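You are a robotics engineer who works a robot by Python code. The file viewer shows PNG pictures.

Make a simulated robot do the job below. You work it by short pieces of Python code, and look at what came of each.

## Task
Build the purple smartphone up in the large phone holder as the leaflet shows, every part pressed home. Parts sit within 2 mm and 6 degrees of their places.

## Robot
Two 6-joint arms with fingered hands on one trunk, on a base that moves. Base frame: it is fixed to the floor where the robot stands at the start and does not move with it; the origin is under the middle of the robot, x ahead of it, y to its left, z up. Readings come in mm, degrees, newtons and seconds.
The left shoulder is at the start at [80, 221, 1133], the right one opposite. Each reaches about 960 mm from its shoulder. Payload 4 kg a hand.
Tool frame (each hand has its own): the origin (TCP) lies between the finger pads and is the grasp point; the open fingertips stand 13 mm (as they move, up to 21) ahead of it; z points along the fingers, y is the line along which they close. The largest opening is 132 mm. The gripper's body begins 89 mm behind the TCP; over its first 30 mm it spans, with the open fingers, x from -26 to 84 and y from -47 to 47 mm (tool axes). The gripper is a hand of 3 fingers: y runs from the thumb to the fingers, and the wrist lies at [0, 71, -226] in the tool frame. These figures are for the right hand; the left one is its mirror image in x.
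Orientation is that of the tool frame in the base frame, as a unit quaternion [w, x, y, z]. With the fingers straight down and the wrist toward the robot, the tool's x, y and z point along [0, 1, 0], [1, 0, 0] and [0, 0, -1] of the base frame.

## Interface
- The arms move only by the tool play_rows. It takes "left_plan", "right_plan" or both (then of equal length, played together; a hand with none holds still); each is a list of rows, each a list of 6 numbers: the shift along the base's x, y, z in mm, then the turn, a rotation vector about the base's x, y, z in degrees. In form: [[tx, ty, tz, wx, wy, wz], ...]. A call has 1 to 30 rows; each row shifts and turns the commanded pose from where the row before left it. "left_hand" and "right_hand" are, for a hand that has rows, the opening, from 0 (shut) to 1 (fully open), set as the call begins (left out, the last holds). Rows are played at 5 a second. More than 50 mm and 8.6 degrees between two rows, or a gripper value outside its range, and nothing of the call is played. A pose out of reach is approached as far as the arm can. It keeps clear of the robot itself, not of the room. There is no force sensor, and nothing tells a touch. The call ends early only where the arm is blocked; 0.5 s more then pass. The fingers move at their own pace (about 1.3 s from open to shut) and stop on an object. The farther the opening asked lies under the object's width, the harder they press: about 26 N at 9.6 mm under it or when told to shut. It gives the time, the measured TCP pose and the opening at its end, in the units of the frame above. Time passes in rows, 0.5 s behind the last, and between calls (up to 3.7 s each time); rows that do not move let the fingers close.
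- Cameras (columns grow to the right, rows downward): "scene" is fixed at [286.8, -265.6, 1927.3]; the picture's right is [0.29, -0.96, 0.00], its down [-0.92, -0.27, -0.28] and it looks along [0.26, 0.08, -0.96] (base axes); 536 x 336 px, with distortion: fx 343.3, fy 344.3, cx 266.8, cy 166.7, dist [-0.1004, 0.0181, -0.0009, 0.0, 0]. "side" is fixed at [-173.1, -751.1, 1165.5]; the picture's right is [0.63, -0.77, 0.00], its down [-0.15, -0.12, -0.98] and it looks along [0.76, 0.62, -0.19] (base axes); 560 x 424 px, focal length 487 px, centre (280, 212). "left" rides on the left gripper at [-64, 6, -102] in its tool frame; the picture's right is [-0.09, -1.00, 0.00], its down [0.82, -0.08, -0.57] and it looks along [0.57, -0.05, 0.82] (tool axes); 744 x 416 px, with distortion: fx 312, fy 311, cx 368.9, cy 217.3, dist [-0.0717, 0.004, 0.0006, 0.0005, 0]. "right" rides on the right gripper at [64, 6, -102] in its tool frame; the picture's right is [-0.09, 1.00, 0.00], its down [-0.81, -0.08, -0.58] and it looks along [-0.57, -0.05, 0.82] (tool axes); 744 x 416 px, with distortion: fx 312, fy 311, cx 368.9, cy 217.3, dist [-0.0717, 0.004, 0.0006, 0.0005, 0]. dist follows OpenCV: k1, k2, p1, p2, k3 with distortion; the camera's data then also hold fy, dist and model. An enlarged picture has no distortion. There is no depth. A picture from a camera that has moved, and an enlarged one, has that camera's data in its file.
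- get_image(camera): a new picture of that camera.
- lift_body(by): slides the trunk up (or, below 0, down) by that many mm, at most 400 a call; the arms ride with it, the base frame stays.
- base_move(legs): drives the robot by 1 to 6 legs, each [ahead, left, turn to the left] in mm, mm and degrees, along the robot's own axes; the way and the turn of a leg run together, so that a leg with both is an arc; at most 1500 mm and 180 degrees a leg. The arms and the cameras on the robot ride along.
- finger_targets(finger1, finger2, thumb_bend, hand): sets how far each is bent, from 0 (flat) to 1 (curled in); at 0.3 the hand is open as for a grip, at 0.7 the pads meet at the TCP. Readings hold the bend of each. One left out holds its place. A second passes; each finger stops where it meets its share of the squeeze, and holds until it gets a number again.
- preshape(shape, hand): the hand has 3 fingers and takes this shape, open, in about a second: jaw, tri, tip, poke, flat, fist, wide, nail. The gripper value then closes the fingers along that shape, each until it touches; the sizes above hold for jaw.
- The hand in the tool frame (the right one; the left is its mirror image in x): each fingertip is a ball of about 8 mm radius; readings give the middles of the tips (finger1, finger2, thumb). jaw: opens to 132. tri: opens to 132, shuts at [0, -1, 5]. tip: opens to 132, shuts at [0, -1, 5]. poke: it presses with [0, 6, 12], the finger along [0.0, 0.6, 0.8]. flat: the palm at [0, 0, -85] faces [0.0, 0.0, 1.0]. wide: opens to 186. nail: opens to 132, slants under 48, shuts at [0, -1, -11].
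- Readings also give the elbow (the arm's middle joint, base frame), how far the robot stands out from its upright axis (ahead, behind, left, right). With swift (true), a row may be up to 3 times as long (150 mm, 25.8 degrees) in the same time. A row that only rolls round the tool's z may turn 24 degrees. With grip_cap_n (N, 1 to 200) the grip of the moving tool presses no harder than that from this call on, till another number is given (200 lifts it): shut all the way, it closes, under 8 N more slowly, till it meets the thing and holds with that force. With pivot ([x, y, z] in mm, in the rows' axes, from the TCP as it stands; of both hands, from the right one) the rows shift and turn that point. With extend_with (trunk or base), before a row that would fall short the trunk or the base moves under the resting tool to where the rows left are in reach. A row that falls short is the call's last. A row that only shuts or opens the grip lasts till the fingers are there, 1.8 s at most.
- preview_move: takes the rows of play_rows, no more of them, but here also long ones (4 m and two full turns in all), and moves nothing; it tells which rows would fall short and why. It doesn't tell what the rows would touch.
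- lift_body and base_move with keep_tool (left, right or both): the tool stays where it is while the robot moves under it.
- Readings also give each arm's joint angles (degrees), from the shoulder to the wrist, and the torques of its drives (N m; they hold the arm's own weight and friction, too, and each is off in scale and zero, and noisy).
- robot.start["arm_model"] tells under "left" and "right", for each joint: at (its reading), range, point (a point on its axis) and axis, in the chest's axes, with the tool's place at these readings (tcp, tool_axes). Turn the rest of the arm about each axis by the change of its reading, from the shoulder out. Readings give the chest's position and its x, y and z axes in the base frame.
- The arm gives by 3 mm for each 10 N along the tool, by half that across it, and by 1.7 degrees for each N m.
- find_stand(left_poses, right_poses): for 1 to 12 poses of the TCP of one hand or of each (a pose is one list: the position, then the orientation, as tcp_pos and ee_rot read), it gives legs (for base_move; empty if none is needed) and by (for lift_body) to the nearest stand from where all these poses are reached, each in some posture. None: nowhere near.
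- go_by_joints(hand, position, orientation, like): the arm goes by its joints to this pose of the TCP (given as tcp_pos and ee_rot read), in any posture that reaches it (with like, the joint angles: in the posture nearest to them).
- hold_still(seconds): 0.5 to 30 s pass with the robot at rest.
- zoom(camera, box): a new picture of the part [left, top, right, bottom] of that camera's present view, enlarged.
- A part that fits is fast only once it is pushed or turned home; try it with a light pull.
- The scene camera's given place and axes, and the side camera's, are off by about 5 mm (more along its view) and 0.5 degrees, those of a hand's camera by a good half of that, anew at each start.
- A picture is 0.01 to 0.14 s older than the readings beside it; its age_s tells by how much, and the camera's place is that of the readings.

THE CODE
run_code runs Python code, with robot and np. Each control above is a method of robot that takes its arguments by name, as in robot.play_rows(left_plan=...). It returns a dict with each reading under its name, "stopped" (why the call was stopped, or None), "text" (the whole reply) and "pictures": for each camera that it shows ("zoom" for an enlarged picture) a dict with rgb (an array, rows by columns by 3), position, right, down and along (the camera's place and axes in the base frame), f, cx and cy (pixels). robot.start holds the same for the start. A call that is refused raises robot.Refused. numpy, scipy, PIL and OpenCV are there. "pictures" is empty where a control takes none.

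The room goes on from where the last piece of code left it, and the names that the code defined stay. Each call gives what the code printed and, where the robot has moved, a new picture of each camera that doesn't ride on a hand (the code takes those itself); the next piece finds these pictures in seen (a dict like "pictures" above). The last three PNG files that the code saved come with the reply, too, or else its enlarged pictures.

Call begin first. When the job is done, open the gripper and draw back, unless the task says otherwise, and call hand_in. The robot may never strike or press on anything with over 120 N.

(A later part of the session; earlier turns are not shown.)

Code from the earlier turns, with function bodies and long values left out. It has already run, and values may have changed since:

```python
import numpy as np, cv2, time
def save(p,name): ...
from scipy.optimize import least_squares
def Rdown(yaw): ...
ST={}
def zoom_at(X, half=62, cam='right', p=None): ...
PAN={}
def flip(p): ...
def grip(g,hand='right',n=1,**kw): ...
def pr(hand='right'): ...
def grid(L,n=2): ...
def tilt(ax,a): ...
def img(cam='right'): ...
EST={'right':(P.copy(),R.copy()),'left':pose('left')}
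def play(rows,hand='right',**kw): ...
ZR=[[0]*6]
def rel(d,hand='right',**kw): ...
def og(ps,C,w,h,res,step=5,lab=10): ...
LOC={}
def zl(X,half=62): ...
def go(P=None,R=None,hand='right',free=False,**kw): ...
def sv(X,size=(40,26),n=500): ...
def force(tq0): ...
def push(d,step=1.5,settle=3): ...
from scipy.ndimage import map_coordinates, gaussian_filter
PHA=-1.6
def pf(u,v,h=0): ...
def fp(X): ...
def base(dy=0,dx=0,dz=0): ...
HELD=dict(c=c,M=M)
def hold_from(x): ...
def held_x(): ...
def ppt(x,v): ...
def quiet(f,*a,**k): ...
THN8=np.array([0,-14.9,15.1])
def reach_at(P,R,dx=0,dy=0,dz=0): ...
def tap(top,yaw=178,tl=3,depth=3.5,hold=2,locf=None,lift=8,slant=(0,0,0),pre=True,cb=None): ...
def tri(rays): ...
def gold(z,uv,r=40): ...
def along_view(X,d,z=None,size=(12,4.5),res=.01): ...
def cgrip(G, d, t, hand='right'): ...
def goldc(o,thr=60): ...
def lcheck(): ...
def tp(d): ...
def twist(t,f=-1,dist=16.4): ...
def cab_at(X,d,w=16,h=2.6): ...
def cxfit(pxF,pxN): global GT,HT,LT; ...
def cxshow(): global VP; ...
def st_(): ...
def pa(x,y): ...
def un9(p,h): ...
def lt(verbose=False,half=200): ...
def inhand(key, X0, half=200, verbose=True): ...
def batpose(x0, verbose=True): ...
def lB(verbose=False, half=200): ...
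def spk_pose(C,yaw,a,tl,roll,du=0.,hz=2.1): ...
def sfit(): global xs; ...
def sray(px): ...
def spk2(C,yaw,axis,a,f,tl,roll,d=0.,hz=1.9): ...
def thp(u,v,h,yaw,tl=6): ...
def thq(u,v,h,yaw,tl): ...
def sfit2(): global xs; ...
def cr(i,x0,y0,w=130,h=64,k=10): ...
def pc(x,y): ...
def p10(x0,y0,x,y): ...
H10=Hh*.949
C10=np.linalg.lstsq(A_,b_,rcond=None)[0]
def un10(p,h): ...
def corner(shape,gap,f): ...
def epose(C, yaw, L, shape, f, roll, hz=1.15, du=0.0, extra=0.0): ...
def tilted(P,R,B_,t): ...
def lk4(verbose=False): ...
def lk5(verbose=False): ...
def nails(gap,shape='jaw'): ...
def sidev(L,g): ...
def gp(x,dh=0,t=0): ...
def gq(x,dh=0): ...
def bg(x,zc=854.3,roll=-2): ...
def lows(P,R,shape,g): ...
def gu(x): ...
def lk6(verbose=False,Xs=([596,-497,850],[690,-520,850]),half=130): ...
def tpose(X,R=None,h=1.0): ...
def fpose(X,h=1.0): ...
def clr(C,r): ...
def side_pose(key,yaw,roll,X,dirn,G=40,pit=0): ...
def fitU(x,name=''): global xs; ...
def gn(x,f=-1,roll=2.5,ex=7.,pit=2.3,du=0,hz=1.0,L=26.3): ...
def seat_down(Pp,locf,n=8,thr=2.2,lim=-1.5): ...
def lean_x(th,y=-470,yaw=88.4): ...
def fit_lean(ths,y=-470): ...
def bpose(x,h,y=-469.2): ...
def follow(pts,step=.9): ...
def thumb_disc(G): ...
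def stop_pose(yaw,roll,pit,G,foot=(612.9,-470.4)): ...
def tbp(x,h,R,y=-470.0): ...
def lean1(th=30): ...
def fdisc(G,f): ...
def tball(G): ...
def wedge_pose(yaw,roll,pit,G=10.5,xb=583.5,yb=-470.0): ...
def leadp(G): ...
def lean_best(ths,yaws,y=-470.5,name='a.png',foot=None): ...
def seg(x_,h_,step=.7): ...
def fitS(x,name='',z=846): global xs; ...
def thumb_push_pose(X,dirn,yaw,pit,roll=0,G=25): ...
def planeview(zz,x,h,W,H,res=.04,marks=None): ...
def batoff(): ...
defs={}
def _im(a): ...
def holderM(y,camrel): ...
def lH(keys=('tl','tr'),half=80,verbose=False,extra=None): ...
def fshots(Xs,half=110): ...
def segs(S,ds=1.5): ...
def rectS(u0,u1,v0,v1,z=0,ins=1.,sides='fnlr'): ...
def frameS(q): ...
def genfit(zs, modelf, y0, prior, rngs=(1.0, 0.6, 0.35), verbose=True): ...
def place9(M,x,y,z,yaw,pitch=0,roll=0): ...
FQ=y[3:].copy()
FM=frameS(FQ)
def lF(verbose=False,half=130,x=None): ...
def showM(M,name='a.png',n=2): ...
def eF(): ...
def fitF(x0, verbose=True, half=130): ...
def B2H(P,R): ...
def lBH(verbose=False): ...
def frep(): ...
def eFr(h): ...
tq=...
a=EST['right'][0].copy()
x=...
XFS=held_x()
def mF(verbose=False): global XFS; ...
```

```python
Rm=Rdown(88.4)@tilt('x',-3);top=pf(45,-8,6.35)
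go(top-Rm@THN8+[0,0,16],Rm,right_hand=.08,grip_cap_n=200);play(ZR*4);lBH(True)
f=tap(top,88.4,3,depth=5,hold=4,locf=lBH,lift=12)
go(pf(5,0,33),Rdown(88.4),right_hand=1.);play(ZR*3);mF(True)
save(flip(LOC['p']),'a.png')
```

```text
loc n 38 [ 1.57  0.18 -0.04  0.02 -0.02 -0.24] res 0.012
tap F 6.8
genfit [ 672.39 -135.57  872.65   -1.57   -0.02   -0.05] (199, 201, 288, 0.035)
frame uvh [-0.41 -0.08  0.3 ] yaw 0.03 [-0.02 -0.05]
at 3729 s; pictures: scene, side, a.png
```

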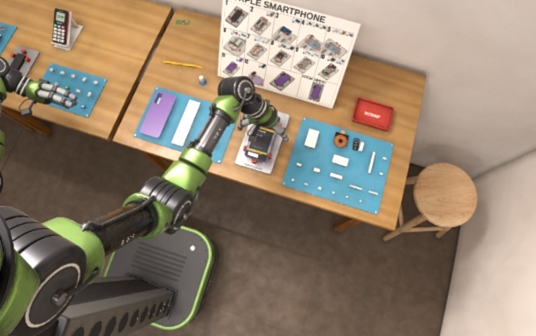

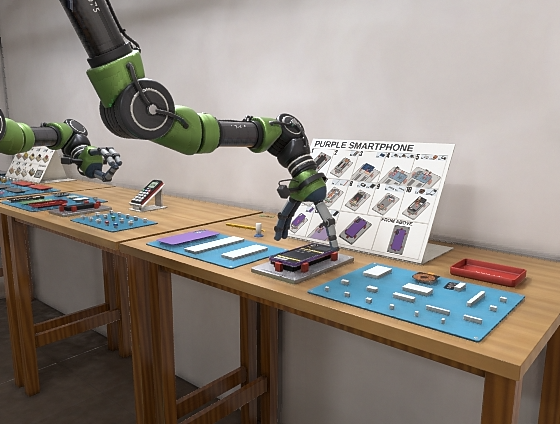

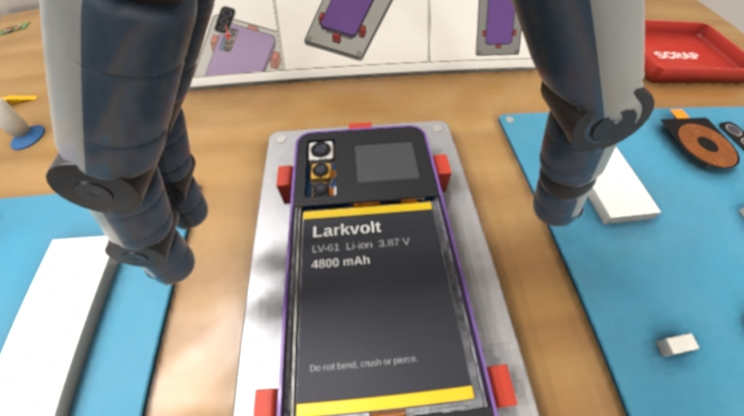

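```python
lHb=lambda: lH(('bl','br','b'),half=70)
top=pf(-70,-14,6.35)
go(top-Rm@THN8+[0,0,16],Rm,right_hand=.08);play(ZR*4);lH(('bl','br','b'),70,True);lH(('bl','br','b'),70,True)
f=tap(top,88.4,3,depth=6.5,hold=4,locf=lHb,lift=12)
go(pf(-60,0,33),Rdown(88.4),right_hand=1.);play(ZR*3)
def mF2(verbose=True):
    global XFS
    lH(('tl','tr','bl','br'),70,verbose);zs=[zl(ppt(XFS,q),110) for q in ([55,0,0],[0,0,0],[-65,20,0],[-65,-20,0])]
    XFS=genfit(zs,lambda y:place9(FM,*y),XFS,[2,2,2,1.5,2,2],rngs=(.6,.4,.3),verbose=verbose);print('frame uvh',(fp(XFS[:3])-[0,0,6.15]).round(2),'yaw',round(XFS[3]-PHA,2),XFS[4:].round(2));return zs
zs=mF2()
save(flip(LOC['p']),'a.png');save(np.vstack([sv(pf(70,-33,3),(60,24),1300),sv(pf(-65,-33,3),(60,24),1300)]),'b.png')
```

```text
loc_edges [-0.76  0.39  0.08 -0.01  0.01  0.02] (53, 74, 0.036)
loc_edges [ 0.01  0.   -0.02 -0.01  0.    0.01] (55, 74, 0.032)
tap F 10.1
loc_edges [-0.27  0.26 -0.47 -0.05 -0.    0.1 ] (158, 192, 0.042)
genfit [ 672.   -135.51  872.58   -1.57   -0.05    0.06] (279, 281, 288, 0.022)
frame uvh [-0.8  -0.04  0.23] yaw 0.03 [-0.05  0.06]
at 3742 s; pictures: scene, side, a.png, b.png
```

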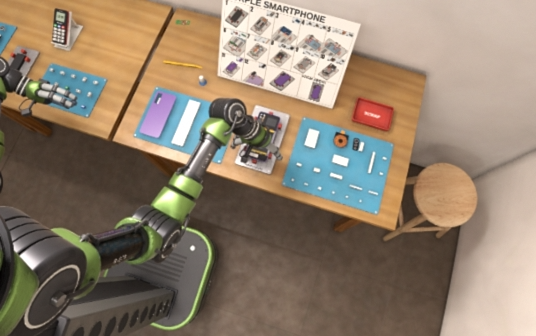

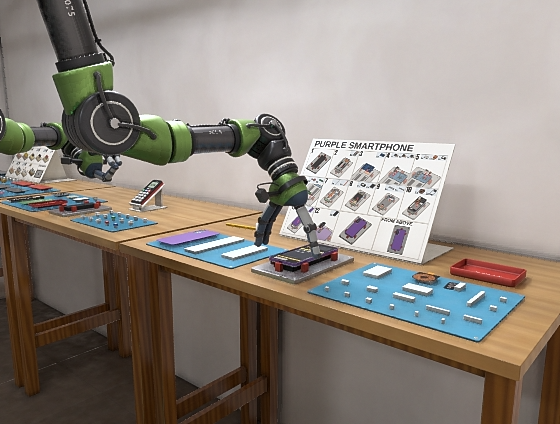

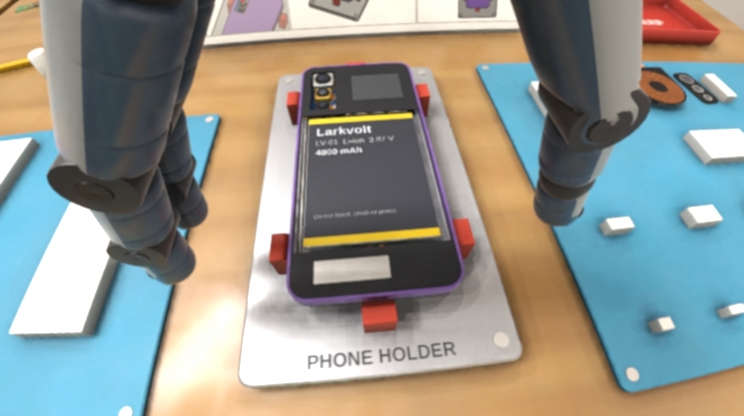

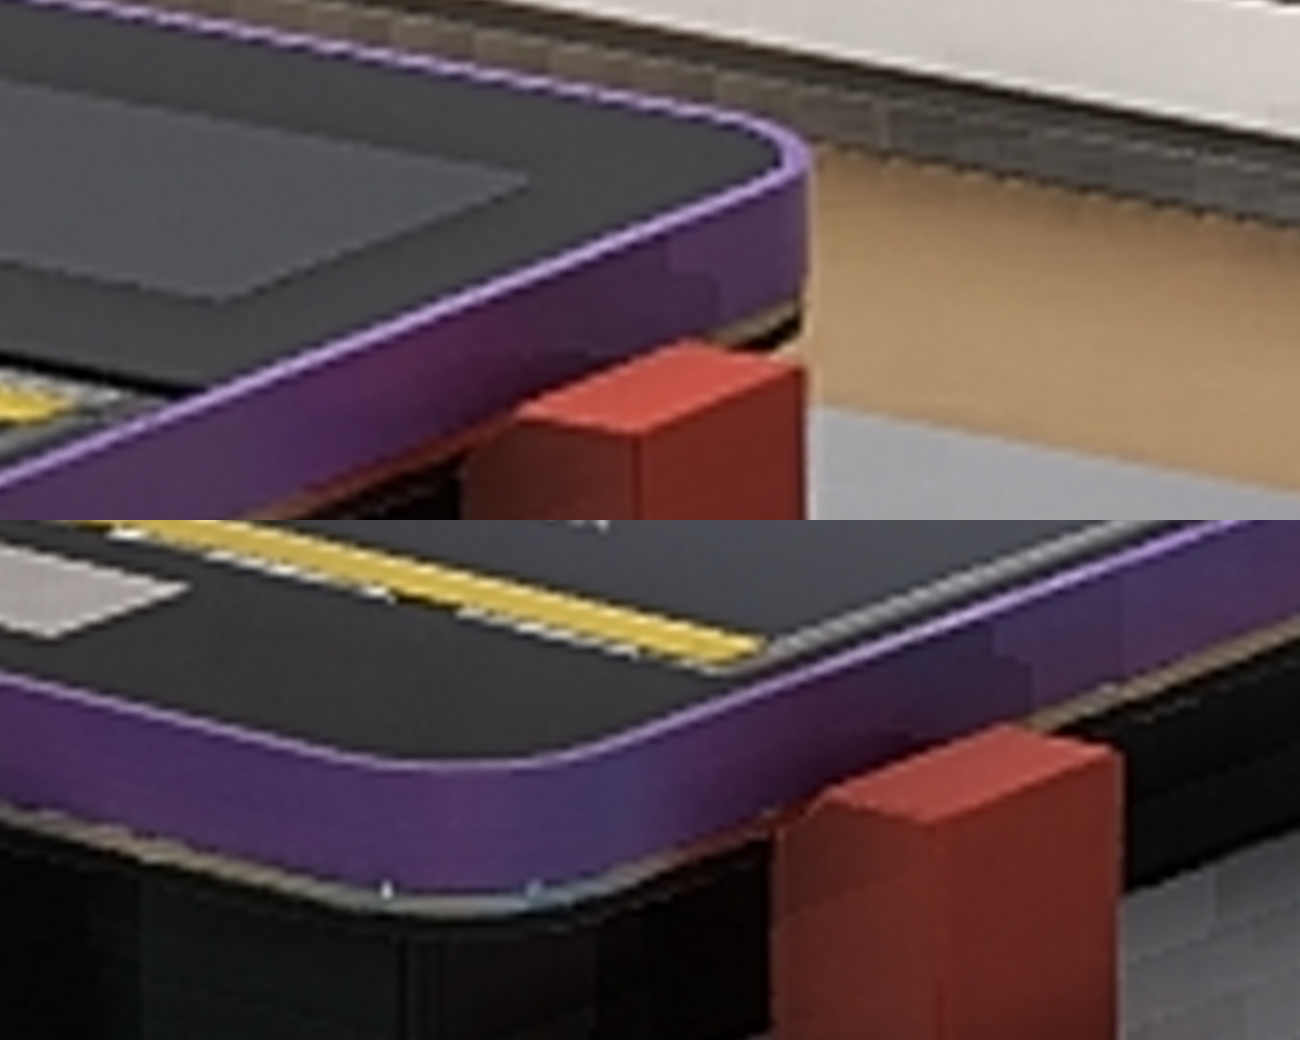

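```python
go(pf(5,0,25),Rdown(88.4));grip(.645);lBH();PT=pf(5,-.6,8.9)
go(PT+[0,0,4],step=4);lBH();go(PT,step=2);lBH();print(EST['right'][0]-PT);mF()
grip(0,grip_cap_n=1.5);play(ZR*8);pr();mF()
for k in range(3):
    push([0,0,1.5],step=.75);mF();print('   hand',(EST['right'][0]-PT).round(2),ST['right_finger_gap'])
    if fp(XFS[:3])[2]>7: break
save(flip(LOC['p']),'a.png');save(sv(pf(0,-37,5),(170,60),1300),'b.png')
```

```text
[-0.21 -0.12 -0.08]
frame uvh [-0.41 -0.06  0.12] yaw 0.01 [-0.02  0.12]
[678.8, -137.0, 875.1] 73.5 jaw [0.48, 0.47, 0.48] [[11.8, 44.7, 4.7], [-12.4, 44.5, 4.7], [-0.6, -45.0, 4.2]]
frame uvh [-0.4  -0.07  0.13] yaw 0.01 [-0.01  0.1 ]
frame uvh [-0.4  -0.05  0.13] yaw 0.07 [-0.05  0.02]
   hand [-0.19 -0.13  1.4 ] 73.6
frame uvh [-0.39 -0.06  0.15] yaw 0.08 [0.01 0.14]
   hand [-0.03 -0.15  2.8 ] 73.6
frame uvh [-0.41 -0.04  0.14] yaw -0.04 [-0.09  0.09]
   hand [ 0.06 -0.13  5.11] 73.3
at 3754 s; pictures: scene, side, a.png, b.png
```

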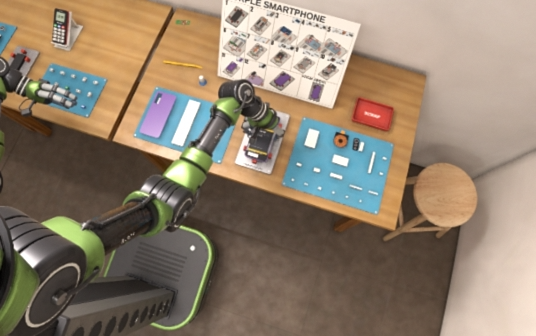

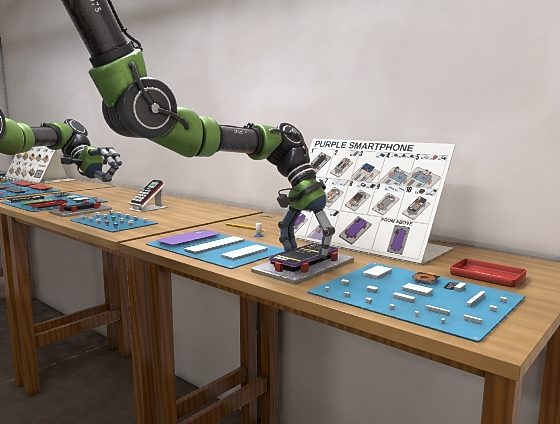

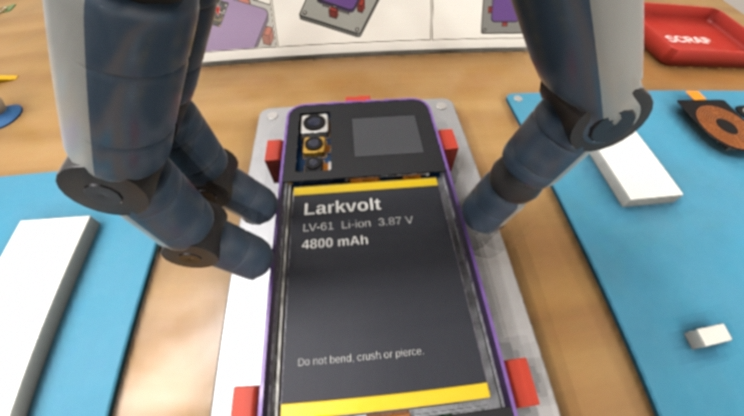

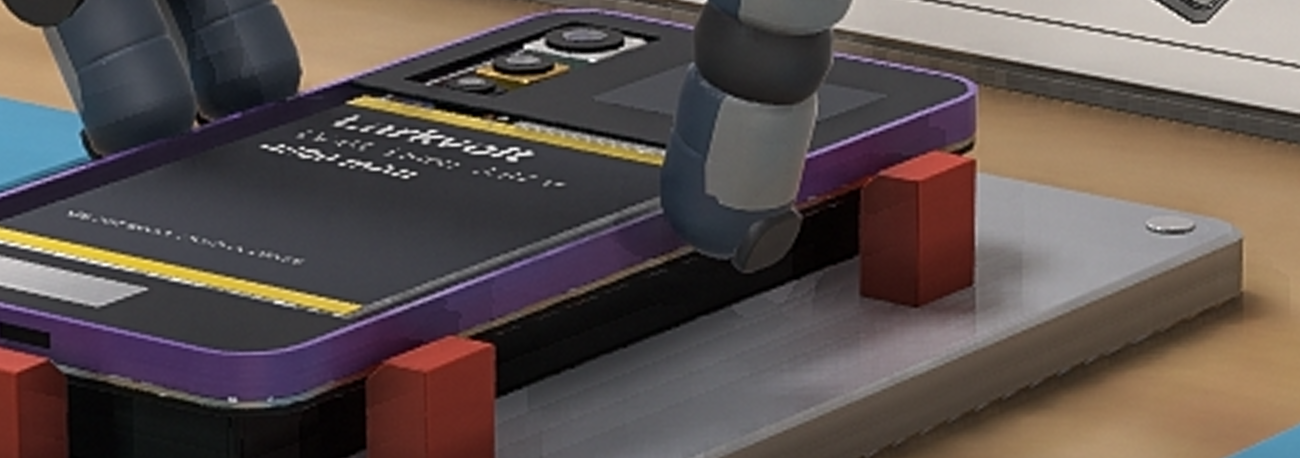

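```python
grip(.7,grip_cap_n=200);rel([0,0,25],step=6);grip(1)
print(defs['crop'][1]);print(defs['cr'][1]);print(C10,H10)
def crp(i,x0,y0,w,h,k,step=10):
    o=cv2.resize(np.asarray(PAN[i])[y0:y0+h,x0:x0+w],None,fx=k,fy=k,interpolation=cv2.INTER_CUBIC)
    for x in range((x0//step+1)*step,x0+w,step):
        cv2.line(o,(int((x-x0+.5)*k),0),(int((x-x0+.5)*k),8),(255,0,0),1)
        if x%(2*step)==0: cv2.putText(o,str(x),(int((x-x0+.5)*k)-12,22),0,.4,(255,0,0),1)
    for y in range((y0//step+1)*step,y0+h,step):
        cv2.line(o,(0,int((y-y0+.5)*k)),(8,int((y-y0+.5)*k)),(255,0,0),1)
        if y%(2*step)==0: cv2.putText(o,str(y),(10,int((y-y0+.5)*k)+4),0,.4,(255,0,0),1)
    return o
save(crp(10,360,290,320,300,4),'a.png');save(crp(11,300,280,200,160,6),'b.png')
```

```text
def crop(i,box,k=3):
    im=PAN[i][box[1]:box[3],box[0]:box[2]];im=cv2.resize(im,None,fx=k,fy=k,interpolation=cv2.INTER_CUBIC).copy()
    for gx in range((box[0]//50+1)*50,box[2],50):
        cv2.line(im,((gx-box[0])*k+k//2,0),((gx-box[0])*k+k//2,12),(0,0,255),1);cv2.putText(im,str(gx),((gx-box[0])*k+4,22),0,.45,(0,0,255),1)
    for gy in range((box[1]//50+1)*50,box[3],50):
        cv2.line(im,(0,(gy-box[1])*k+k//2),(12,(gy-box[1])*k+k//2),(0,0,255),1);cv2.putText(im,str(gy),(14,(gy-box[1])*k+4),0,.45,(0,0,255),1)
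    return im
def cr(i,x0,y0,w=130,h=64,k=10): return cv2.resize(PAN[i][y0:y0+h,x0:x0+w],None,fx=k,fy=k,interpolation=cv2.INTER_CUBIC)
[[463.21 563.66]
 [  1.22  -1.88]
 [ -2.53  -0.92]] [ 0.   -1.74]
at 3757 s; pictures: scene, side, a.png, b.png
```

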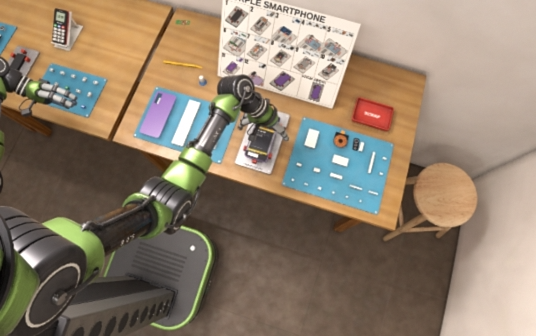

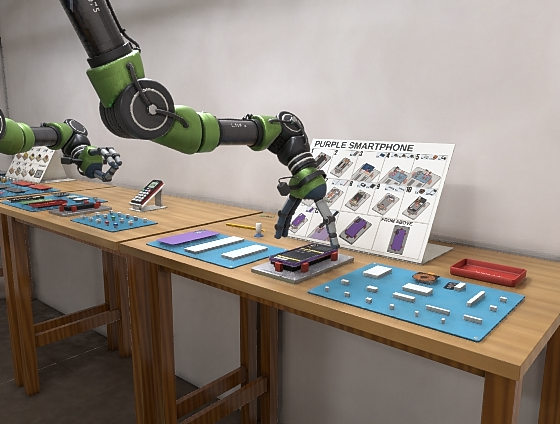

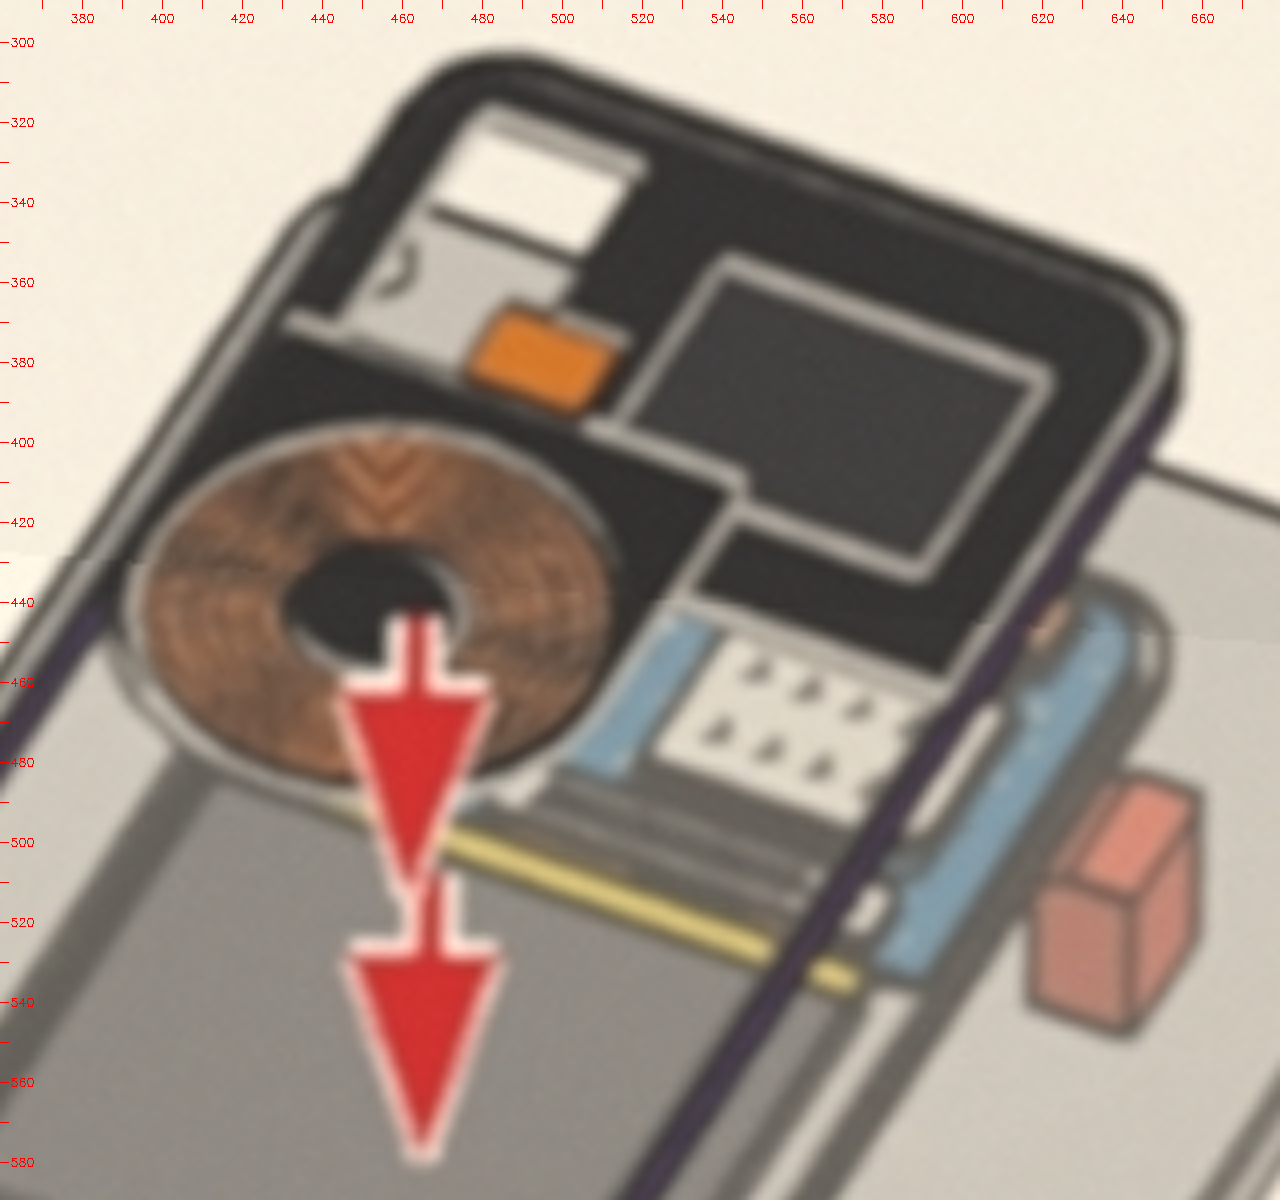

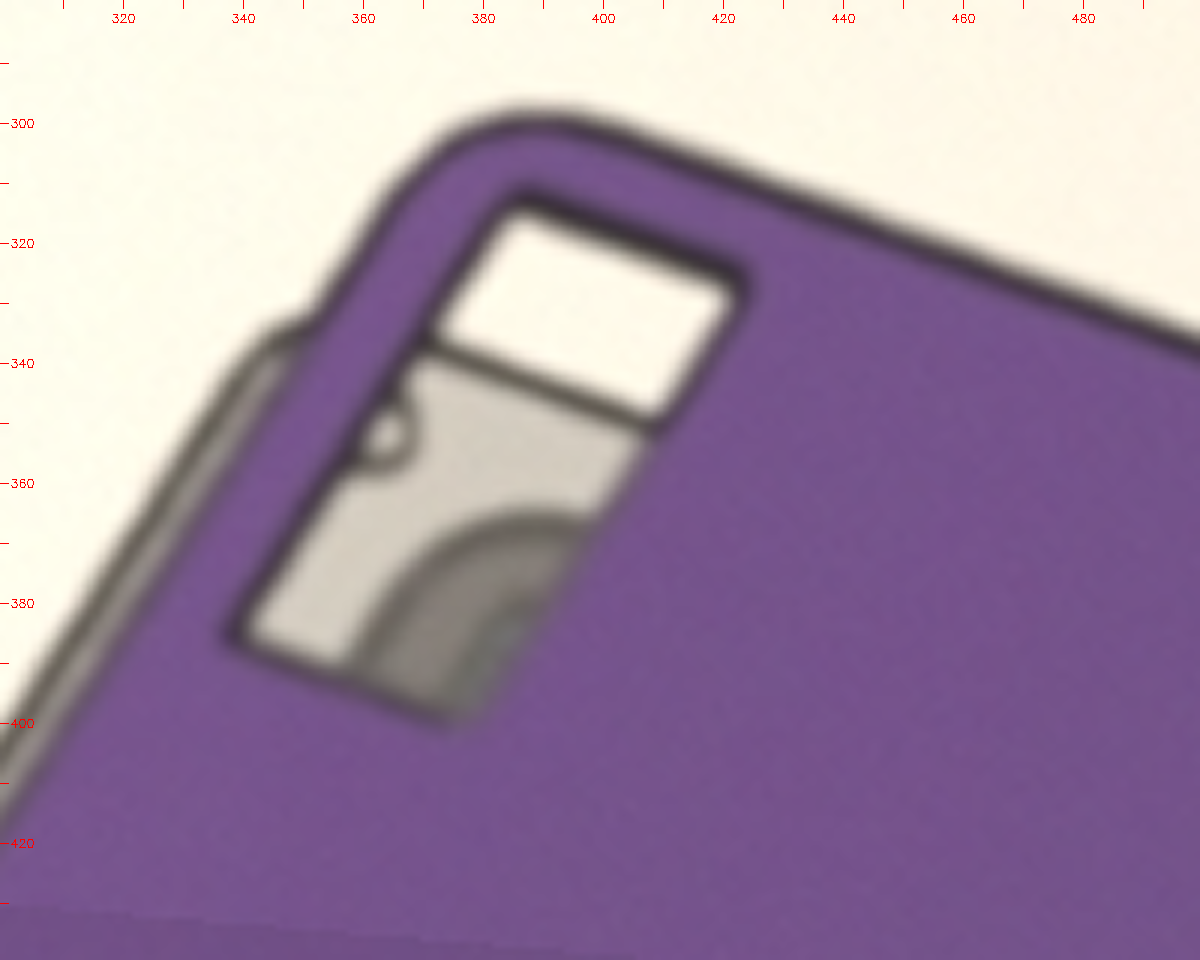

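```python
save(crp(10,160,600,400,263,3),'a.png');save(crp(10,560,400,220,180,5),'b.png');save(crp(10,370,350,200,170,6),'c.png')
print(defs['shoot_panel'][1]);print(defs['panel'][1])
```

```text
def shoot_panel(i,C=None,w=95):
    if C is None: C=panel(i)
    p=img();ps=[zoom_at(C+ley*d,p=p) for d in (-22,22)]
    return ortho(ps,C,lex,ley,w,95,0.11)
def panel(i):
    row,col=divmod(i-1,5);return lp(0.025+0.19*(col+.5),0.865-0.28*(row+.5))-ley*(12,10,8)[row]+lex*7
at 3757 s; pictures: a.png, b.png, c.png
```

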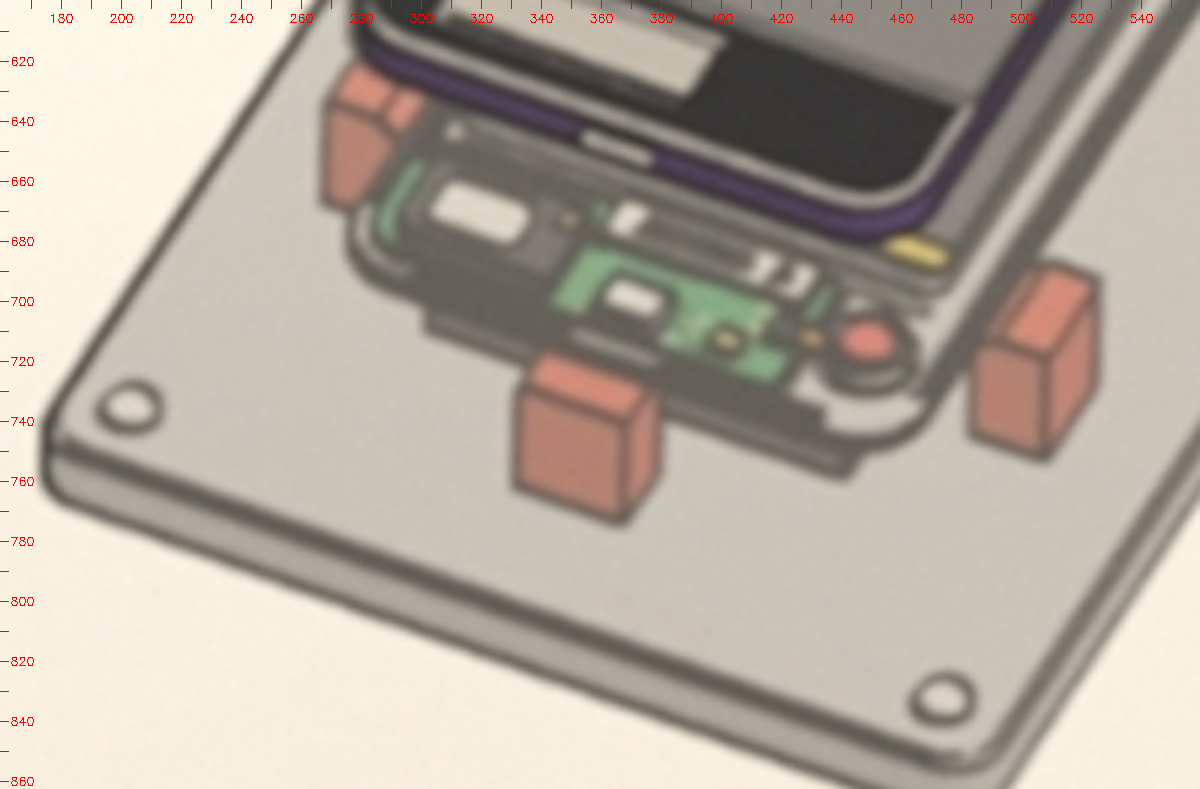

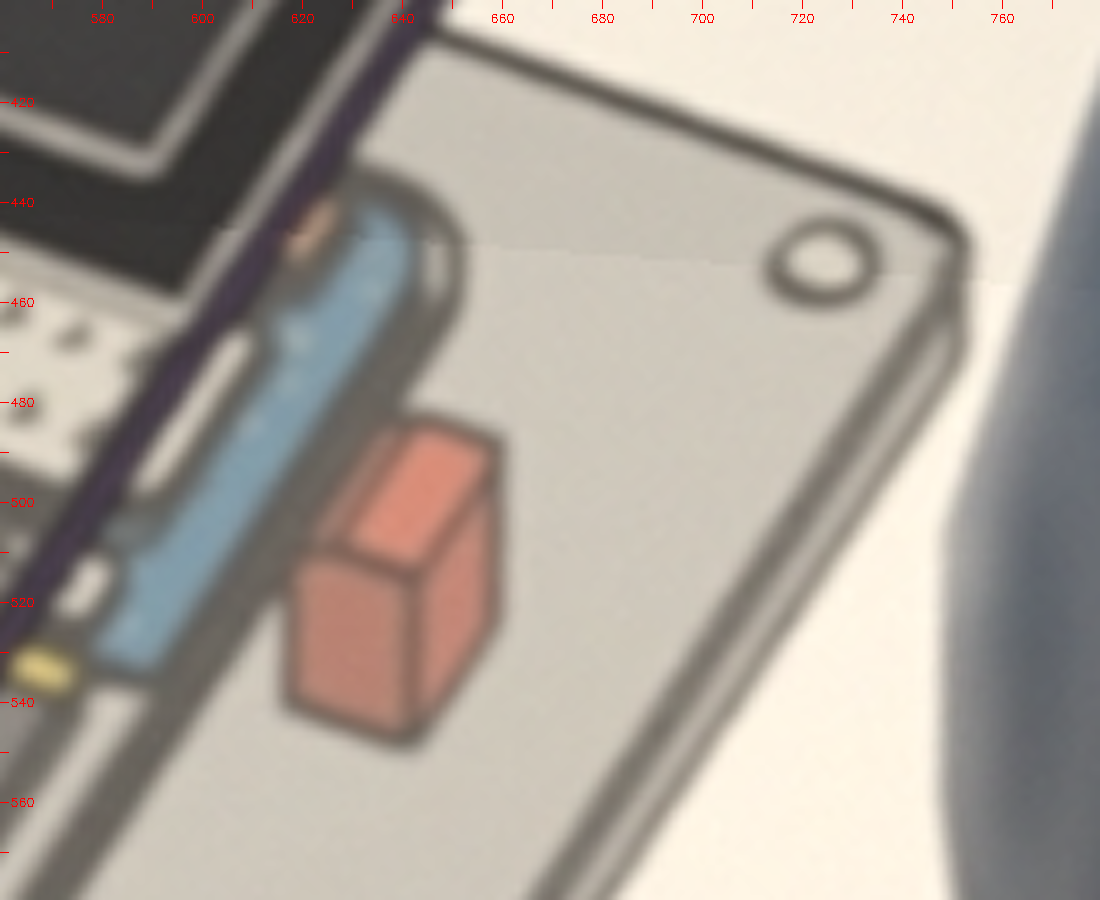

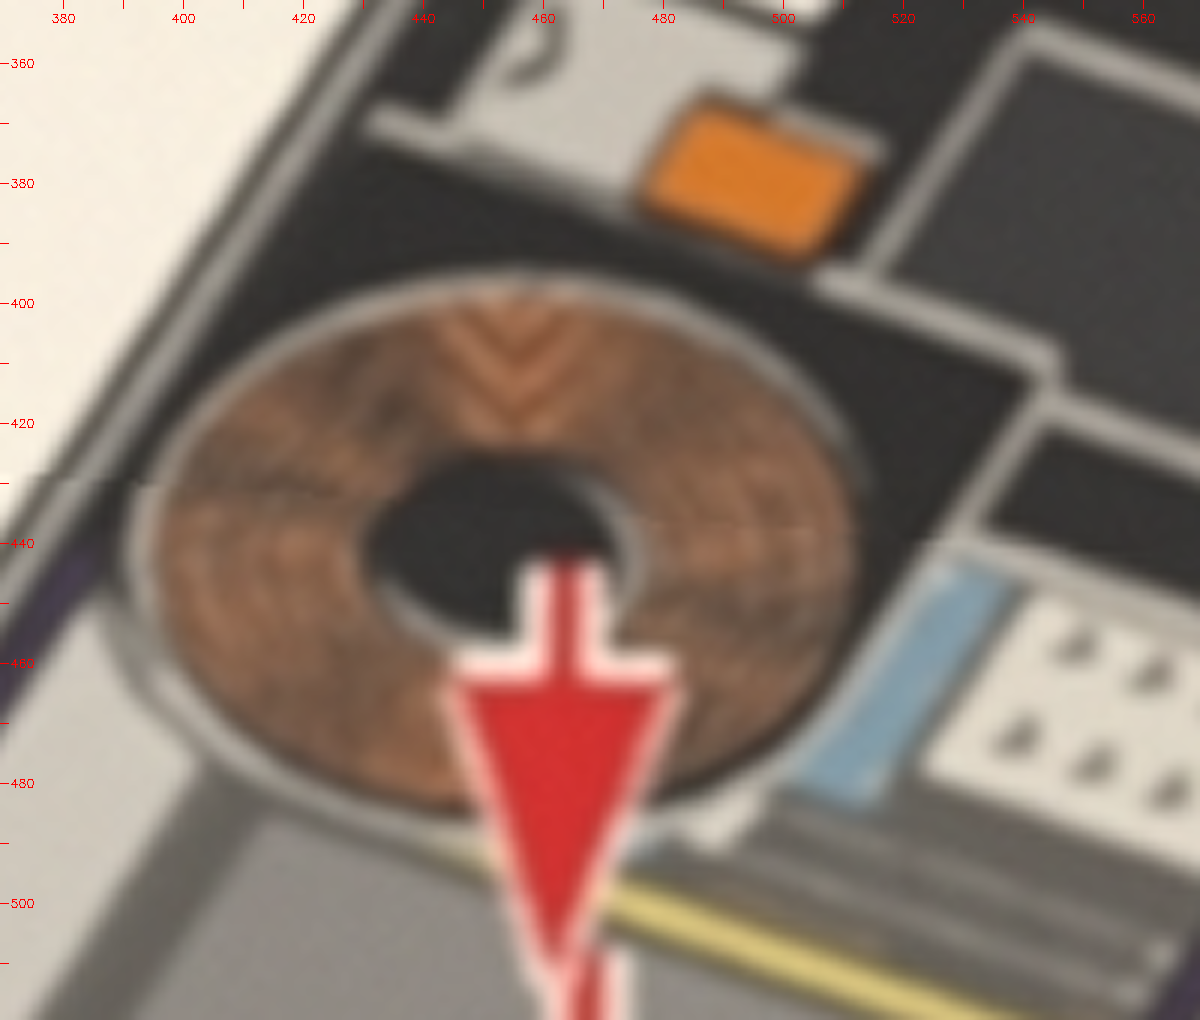

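```python
D10=[((-101.6,53,-16.2),(202.8,735.2)),((-101.6,-53,-16.2),(473.8,832.5)),((101.6,-53,-16.2),(724.1,452.1)),((101.6,53,-16.2),(453,355)),
((-92.64,7,1.19),(330.8,728.2)),((-92.64,-7,1.19),(368.2,739.8)),((-92.64,7,-16.5),(330.8,761.8)),((-92.64,-7,-16.5),(367.5,774.5)),
((-61.5,-47.45,1.19),(508.5,718.2)),((-61.5,-47.45,-16.5),(508.2,753.2)),((-47.5,-47.45,1.19),(525.8,692.5)),
((47.5,-47.45,1.19),(642.1,514.7)),((47.5,-47.45,-16.5),(641.7,549.3)),((61.5,-47.45,1.19),(659.5,488.1))]
A=np.array([np.r_[1,d[0]] for d in D10]);B=np.array([d[1] for d in D10]);K10=np.linalg.lstsq(A,B,rcond=None)[0];print(K10,'\n',(A@K10-B).round(1).T)
# an orthographic camera: rows orthogonal and of equal length
J=K10[1:].T;print(np.linalg.norm(J,axis=1),J[0]@J[1])
q=FQ*1.004
Fp=[((q[4],q[6],6.3),(541,354.8)),((q[4],q[5],6.3),(621,384.5)),((q[3],q[5],6.3),(589.5,433.3)),((q[8],q[9],6.3),(401.2,612.2)),((q[7],q[9],6.3),(387.8,633.8))]
print([ (np.array(p)-np.r_[1,X]@K10).round(1) for X,p in Fp])
for hv in (60,63,66,69,72,75):
    print(hv,round(hv*K10[3,1],1),np.linalg.solve(K10[1:3].T,np.array([452.8,441.2])-K10[0]-K10[3]*(5.2+hv)).round(2))
save(crp(10,330,90,250,170,5),'a.png')
```

```text
[[463.08 562.44]
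 [  1.23  -1.87]
 [ -2.55  -0.92]
 [ -0.    -1.94]] 
 [[ 0.2 -0.4 -0.9 -0.2  0.5 -1.1  0.6 -0.4  0.   0.3 -0.1  0.4  0.8  0.2]
 [ 0.5  0.2  0.   0.1 -1.   0.2 -0.2 -0.1  0.5 -0.1  0.  -0.1 -0.4  0.3]]
[2.83 2.85] 0.03392936335651556
[array([  4.6, -64.4]), array([  2.9, -64. ]), array([  3.4, -64. ]), array([  2.4, -65. ]), array([  1.5, -62.5])]
60 -116.5 [-3.91  2.12]
63 -122.3 [-6.43  0.91]
66 -128.2 [-8.95 -0.3 ]
69 -134.0 [-11.46  -1.52]
72 -139.8 [-13.98  -2.73]
75 -145.7 [-16.5   -3.95]
at 3757 s; pictures: a.png
```

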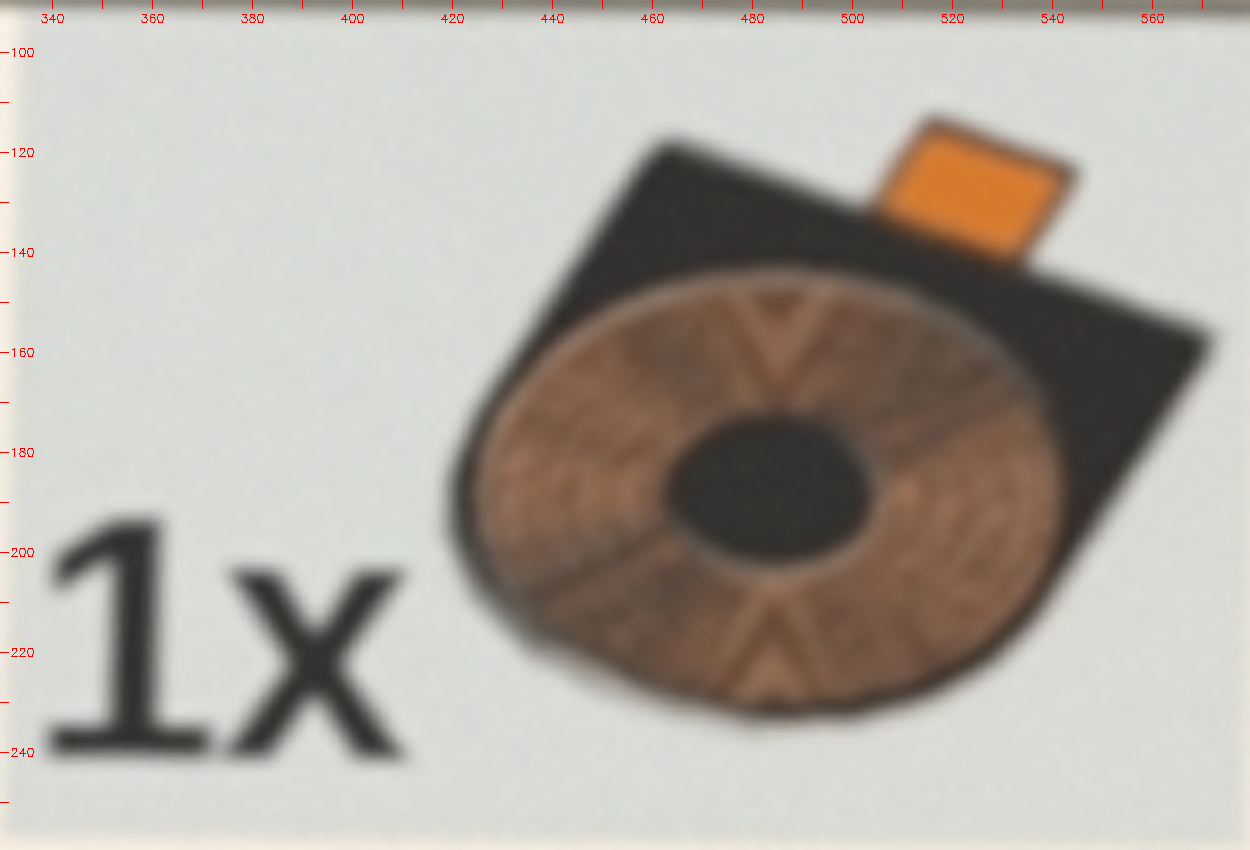

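```python
G=np.asarray(PAN[10]).astype(float).mean(2)
def darkline(pts,n,r=6):
    out=[]
    for p in pts:
        s=np.arange(-r,r+.01,.1);I=cv2.remap(G.astype(np.float32),(p[0]+n[0]*s).astype(np.float32)[None],(p[1]+n[1]*s).astype(np.float32)[None],cv2.INTER_CUBIC)[0]
        I=gaussian_filter(I,8);out.append(np.array(p)+np.array(n)*s[I.argmin()])
    return np.array(out)
ys=np.arange(110,850,20);Lb=darkline([(104-(y-90)*.02,y) for y in ys],(1,0),4);cl=np.polyfit(Lb[:,1],Lb[:,0],1);print('left',cl*[1000,1],(Lb[:,0]-np.polyval(cl,Lb[:,1])).round(1))
ys=np.r_[100:150:10,760:860:10];Rb=darkline([(851-(y-90)*.023,y) for y in ys],(1,0),5);cr_=np.polyfit(Rb[:,1],Rb[:,0],1);print('right',cr_*[1000,1],(Rb[:,0]-np.polyval(cr_,Rb[:,1])).round(1))
xs=np.arange(120,840,40);Tb=darkline([(x,86+(x-100)*.009) for x in xs],(0,1),4);ct=np.polyfit(Tb[:,0],Tb[:,1],1);print('top',ct*[1000,1],(Tb[:,1]-np.polyval(ct,Tb[:,0])).round(1))
# copper ring by colour
I=np.asarray(PAN[10]).astype(np.float32);red=I[...,0]-I[...,2];out=[];inn=[]
for a in np.radians(np.arange(0,360,6)):
    d=np.array([np.cos(a)*2.84,np.sin(a)*2.08]);s=np.arange(3,26,.05);P=np.array([452.8,441.2])+s[:,None]*d
    v=cv2.remap(red,P[None,:,0].astype(np.float32),P[None,:,1].astype(np.float32),cv2.INTER_CUBIC)[0];g=np.gradient(gaussian_filter(v,6))
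    if 15<np.degrees(a)<110: continue
    m=(s>18)&(s<24);out.append(P[m][g[m].argmin()]);m=(s>5)&(s<10);inn.append(P[m][g[m].argmax()])
for E in (out,inn):
    E=np.array(E);s=least_squares(lambda y:np.hypot((E[:,0]-y[0])/2.84,(E[:,1]-y[1])/2.08)-y[2],[452,441,15],loss='cauchy',f_scale=.2);print(s.x,np.median(np.abs(s.fun)))
save(crp(10,260,560,260,140,5),'a.png')
```

```text
left [-21.17 105.21] [-0.1  0.  -0.  -0.   0.   0.   0.2  0.2  0.2  0.2  0.3  0.4  0.3  0.3  0.4 -0.5 -0.5 -0.5 -0.5 -0.3 -0.3 -0.3 -0.3 -0.2 -0.1 -0.1 -0.1 -0.1 -0.
  0.1  0.1  0.1  0.2  0.2  0.2  0.2  0.3]
right [-22.97 851.77] [ 0.   0.  -0.1 -0.   0.1 -0.   0.1 -0.  -0.  -0.   0.1 -0.1 -0.   0.1 -0. ]
top [ 9.43 85.34] [ 0.  -0.  -0.  -0.  -0.1 -0.1  0.   0.1 -0.   0.1  0.   0.1  0.  -0.   0.1 -0.  -0.1 -0.1]
[453.23 440.97  20.52] 0.18946738751747105
[453.21 441.39   8.46] 0.11996518051671234
at 3757 s; pictures: a.png
```

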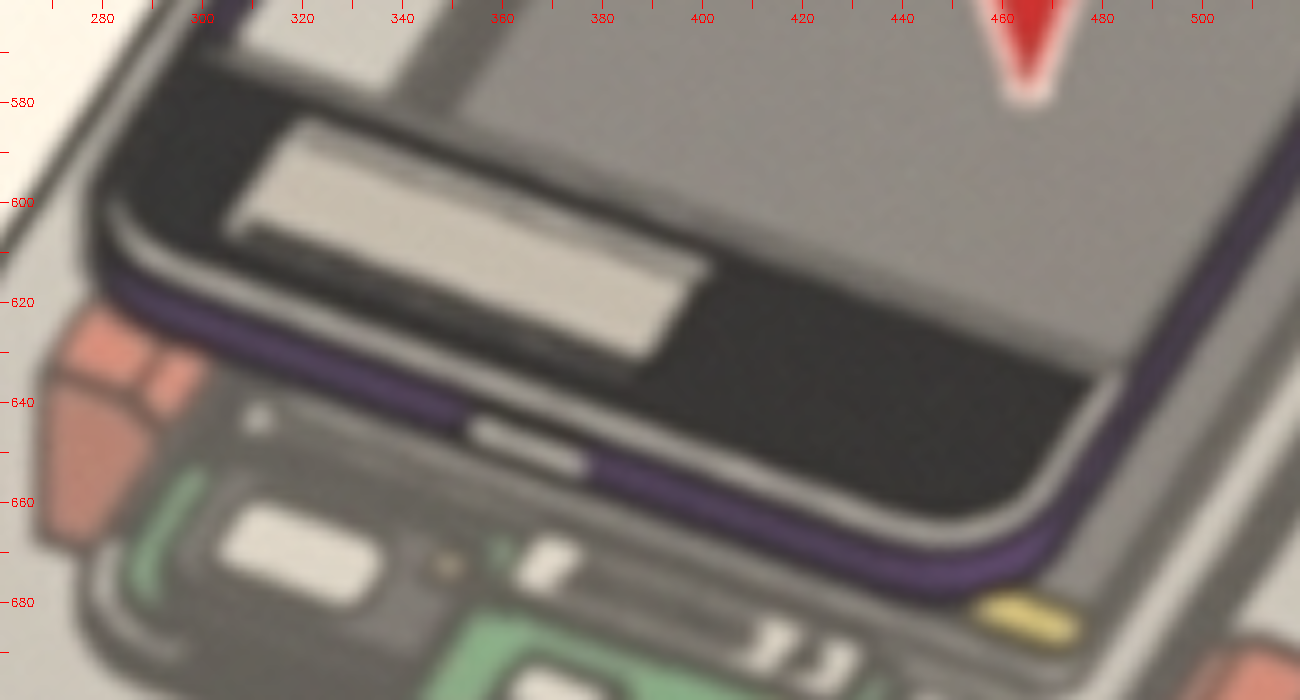

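```python
for dy in (0,-60,-120,-200,-311):
    print(dy,[round(reach_at(P,Rdown(88.4),dy=dy)[0],1) for P in ([745,-388,850],[745,-388,900],[700,-388,900],[742,-440,845],pf(0,0,5),pf(0,0,40))])
save(flip(img()),'a.png')
```

```text
0 [np.float64(-50.4), np.float64(-28.2), np.float64(-3.9), np.float64(-70.2), np.float64(35.5), np.float64(30.6)]
-60 [np.float64(-31.9), np.float64(-10.0), np.float64(21.2), np.float64(-48.5), np.float64(30.6), np.float64(25.7)]
-120 [np.float64(-17.0), np.float64(9.3), np.float64(32.9), np.float64(-30.4), np.float64(26.2), np.float64(21.3)]
-200 [np.float64(-3.0), np.float64(24.8), np.float64(37.4), np.float64(-12.0), np.float64(21.4), np.float64(16.3)]
-311 [np.float64(10.5), np.float64(31.3), np.float64(28.4), np.float64(5.2), np.float64(18.4), np.float64(12.3)]
at 3757 s; pictures: a.png
```

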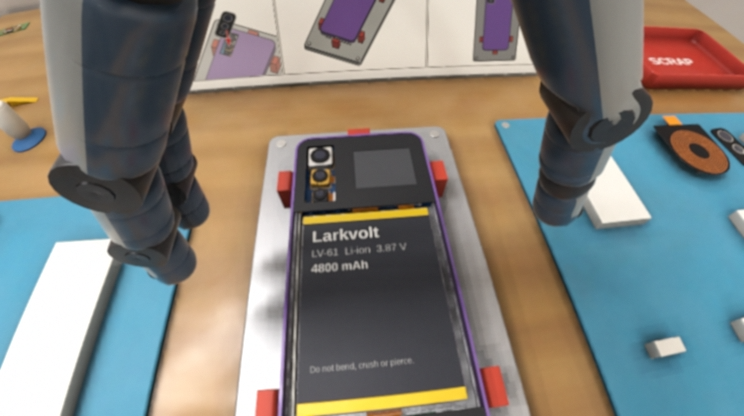

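```python
go([680,-90,935],Rdown(88.4));base(dy=-311,dz=-15);pr()
go([715,-388,895],Rdown(88.4));lk6(True) if False else None
p=img();save(flip(p),'a.png')
z=zoom_at([748,-390,853],half=100,p=p);save(flip(z),'b.png')
save(og([z],[748,-390,853],80,80,.08),'c.png')
```

```text
None [110.4, -74.6, -0.1]
chest [ 112.2  -75.3 1506. ]
[679.7, -398.6, 921.1] 130.6 jaw [0.3, 0.3, 0.31] [[12.3, 73.8, 4.8], [-12.0, 73.4, 4.2], [0.1, -74.8, 3.8]]
at 3764 s; pictures: scene, side, a.png, b.png, c.png
```

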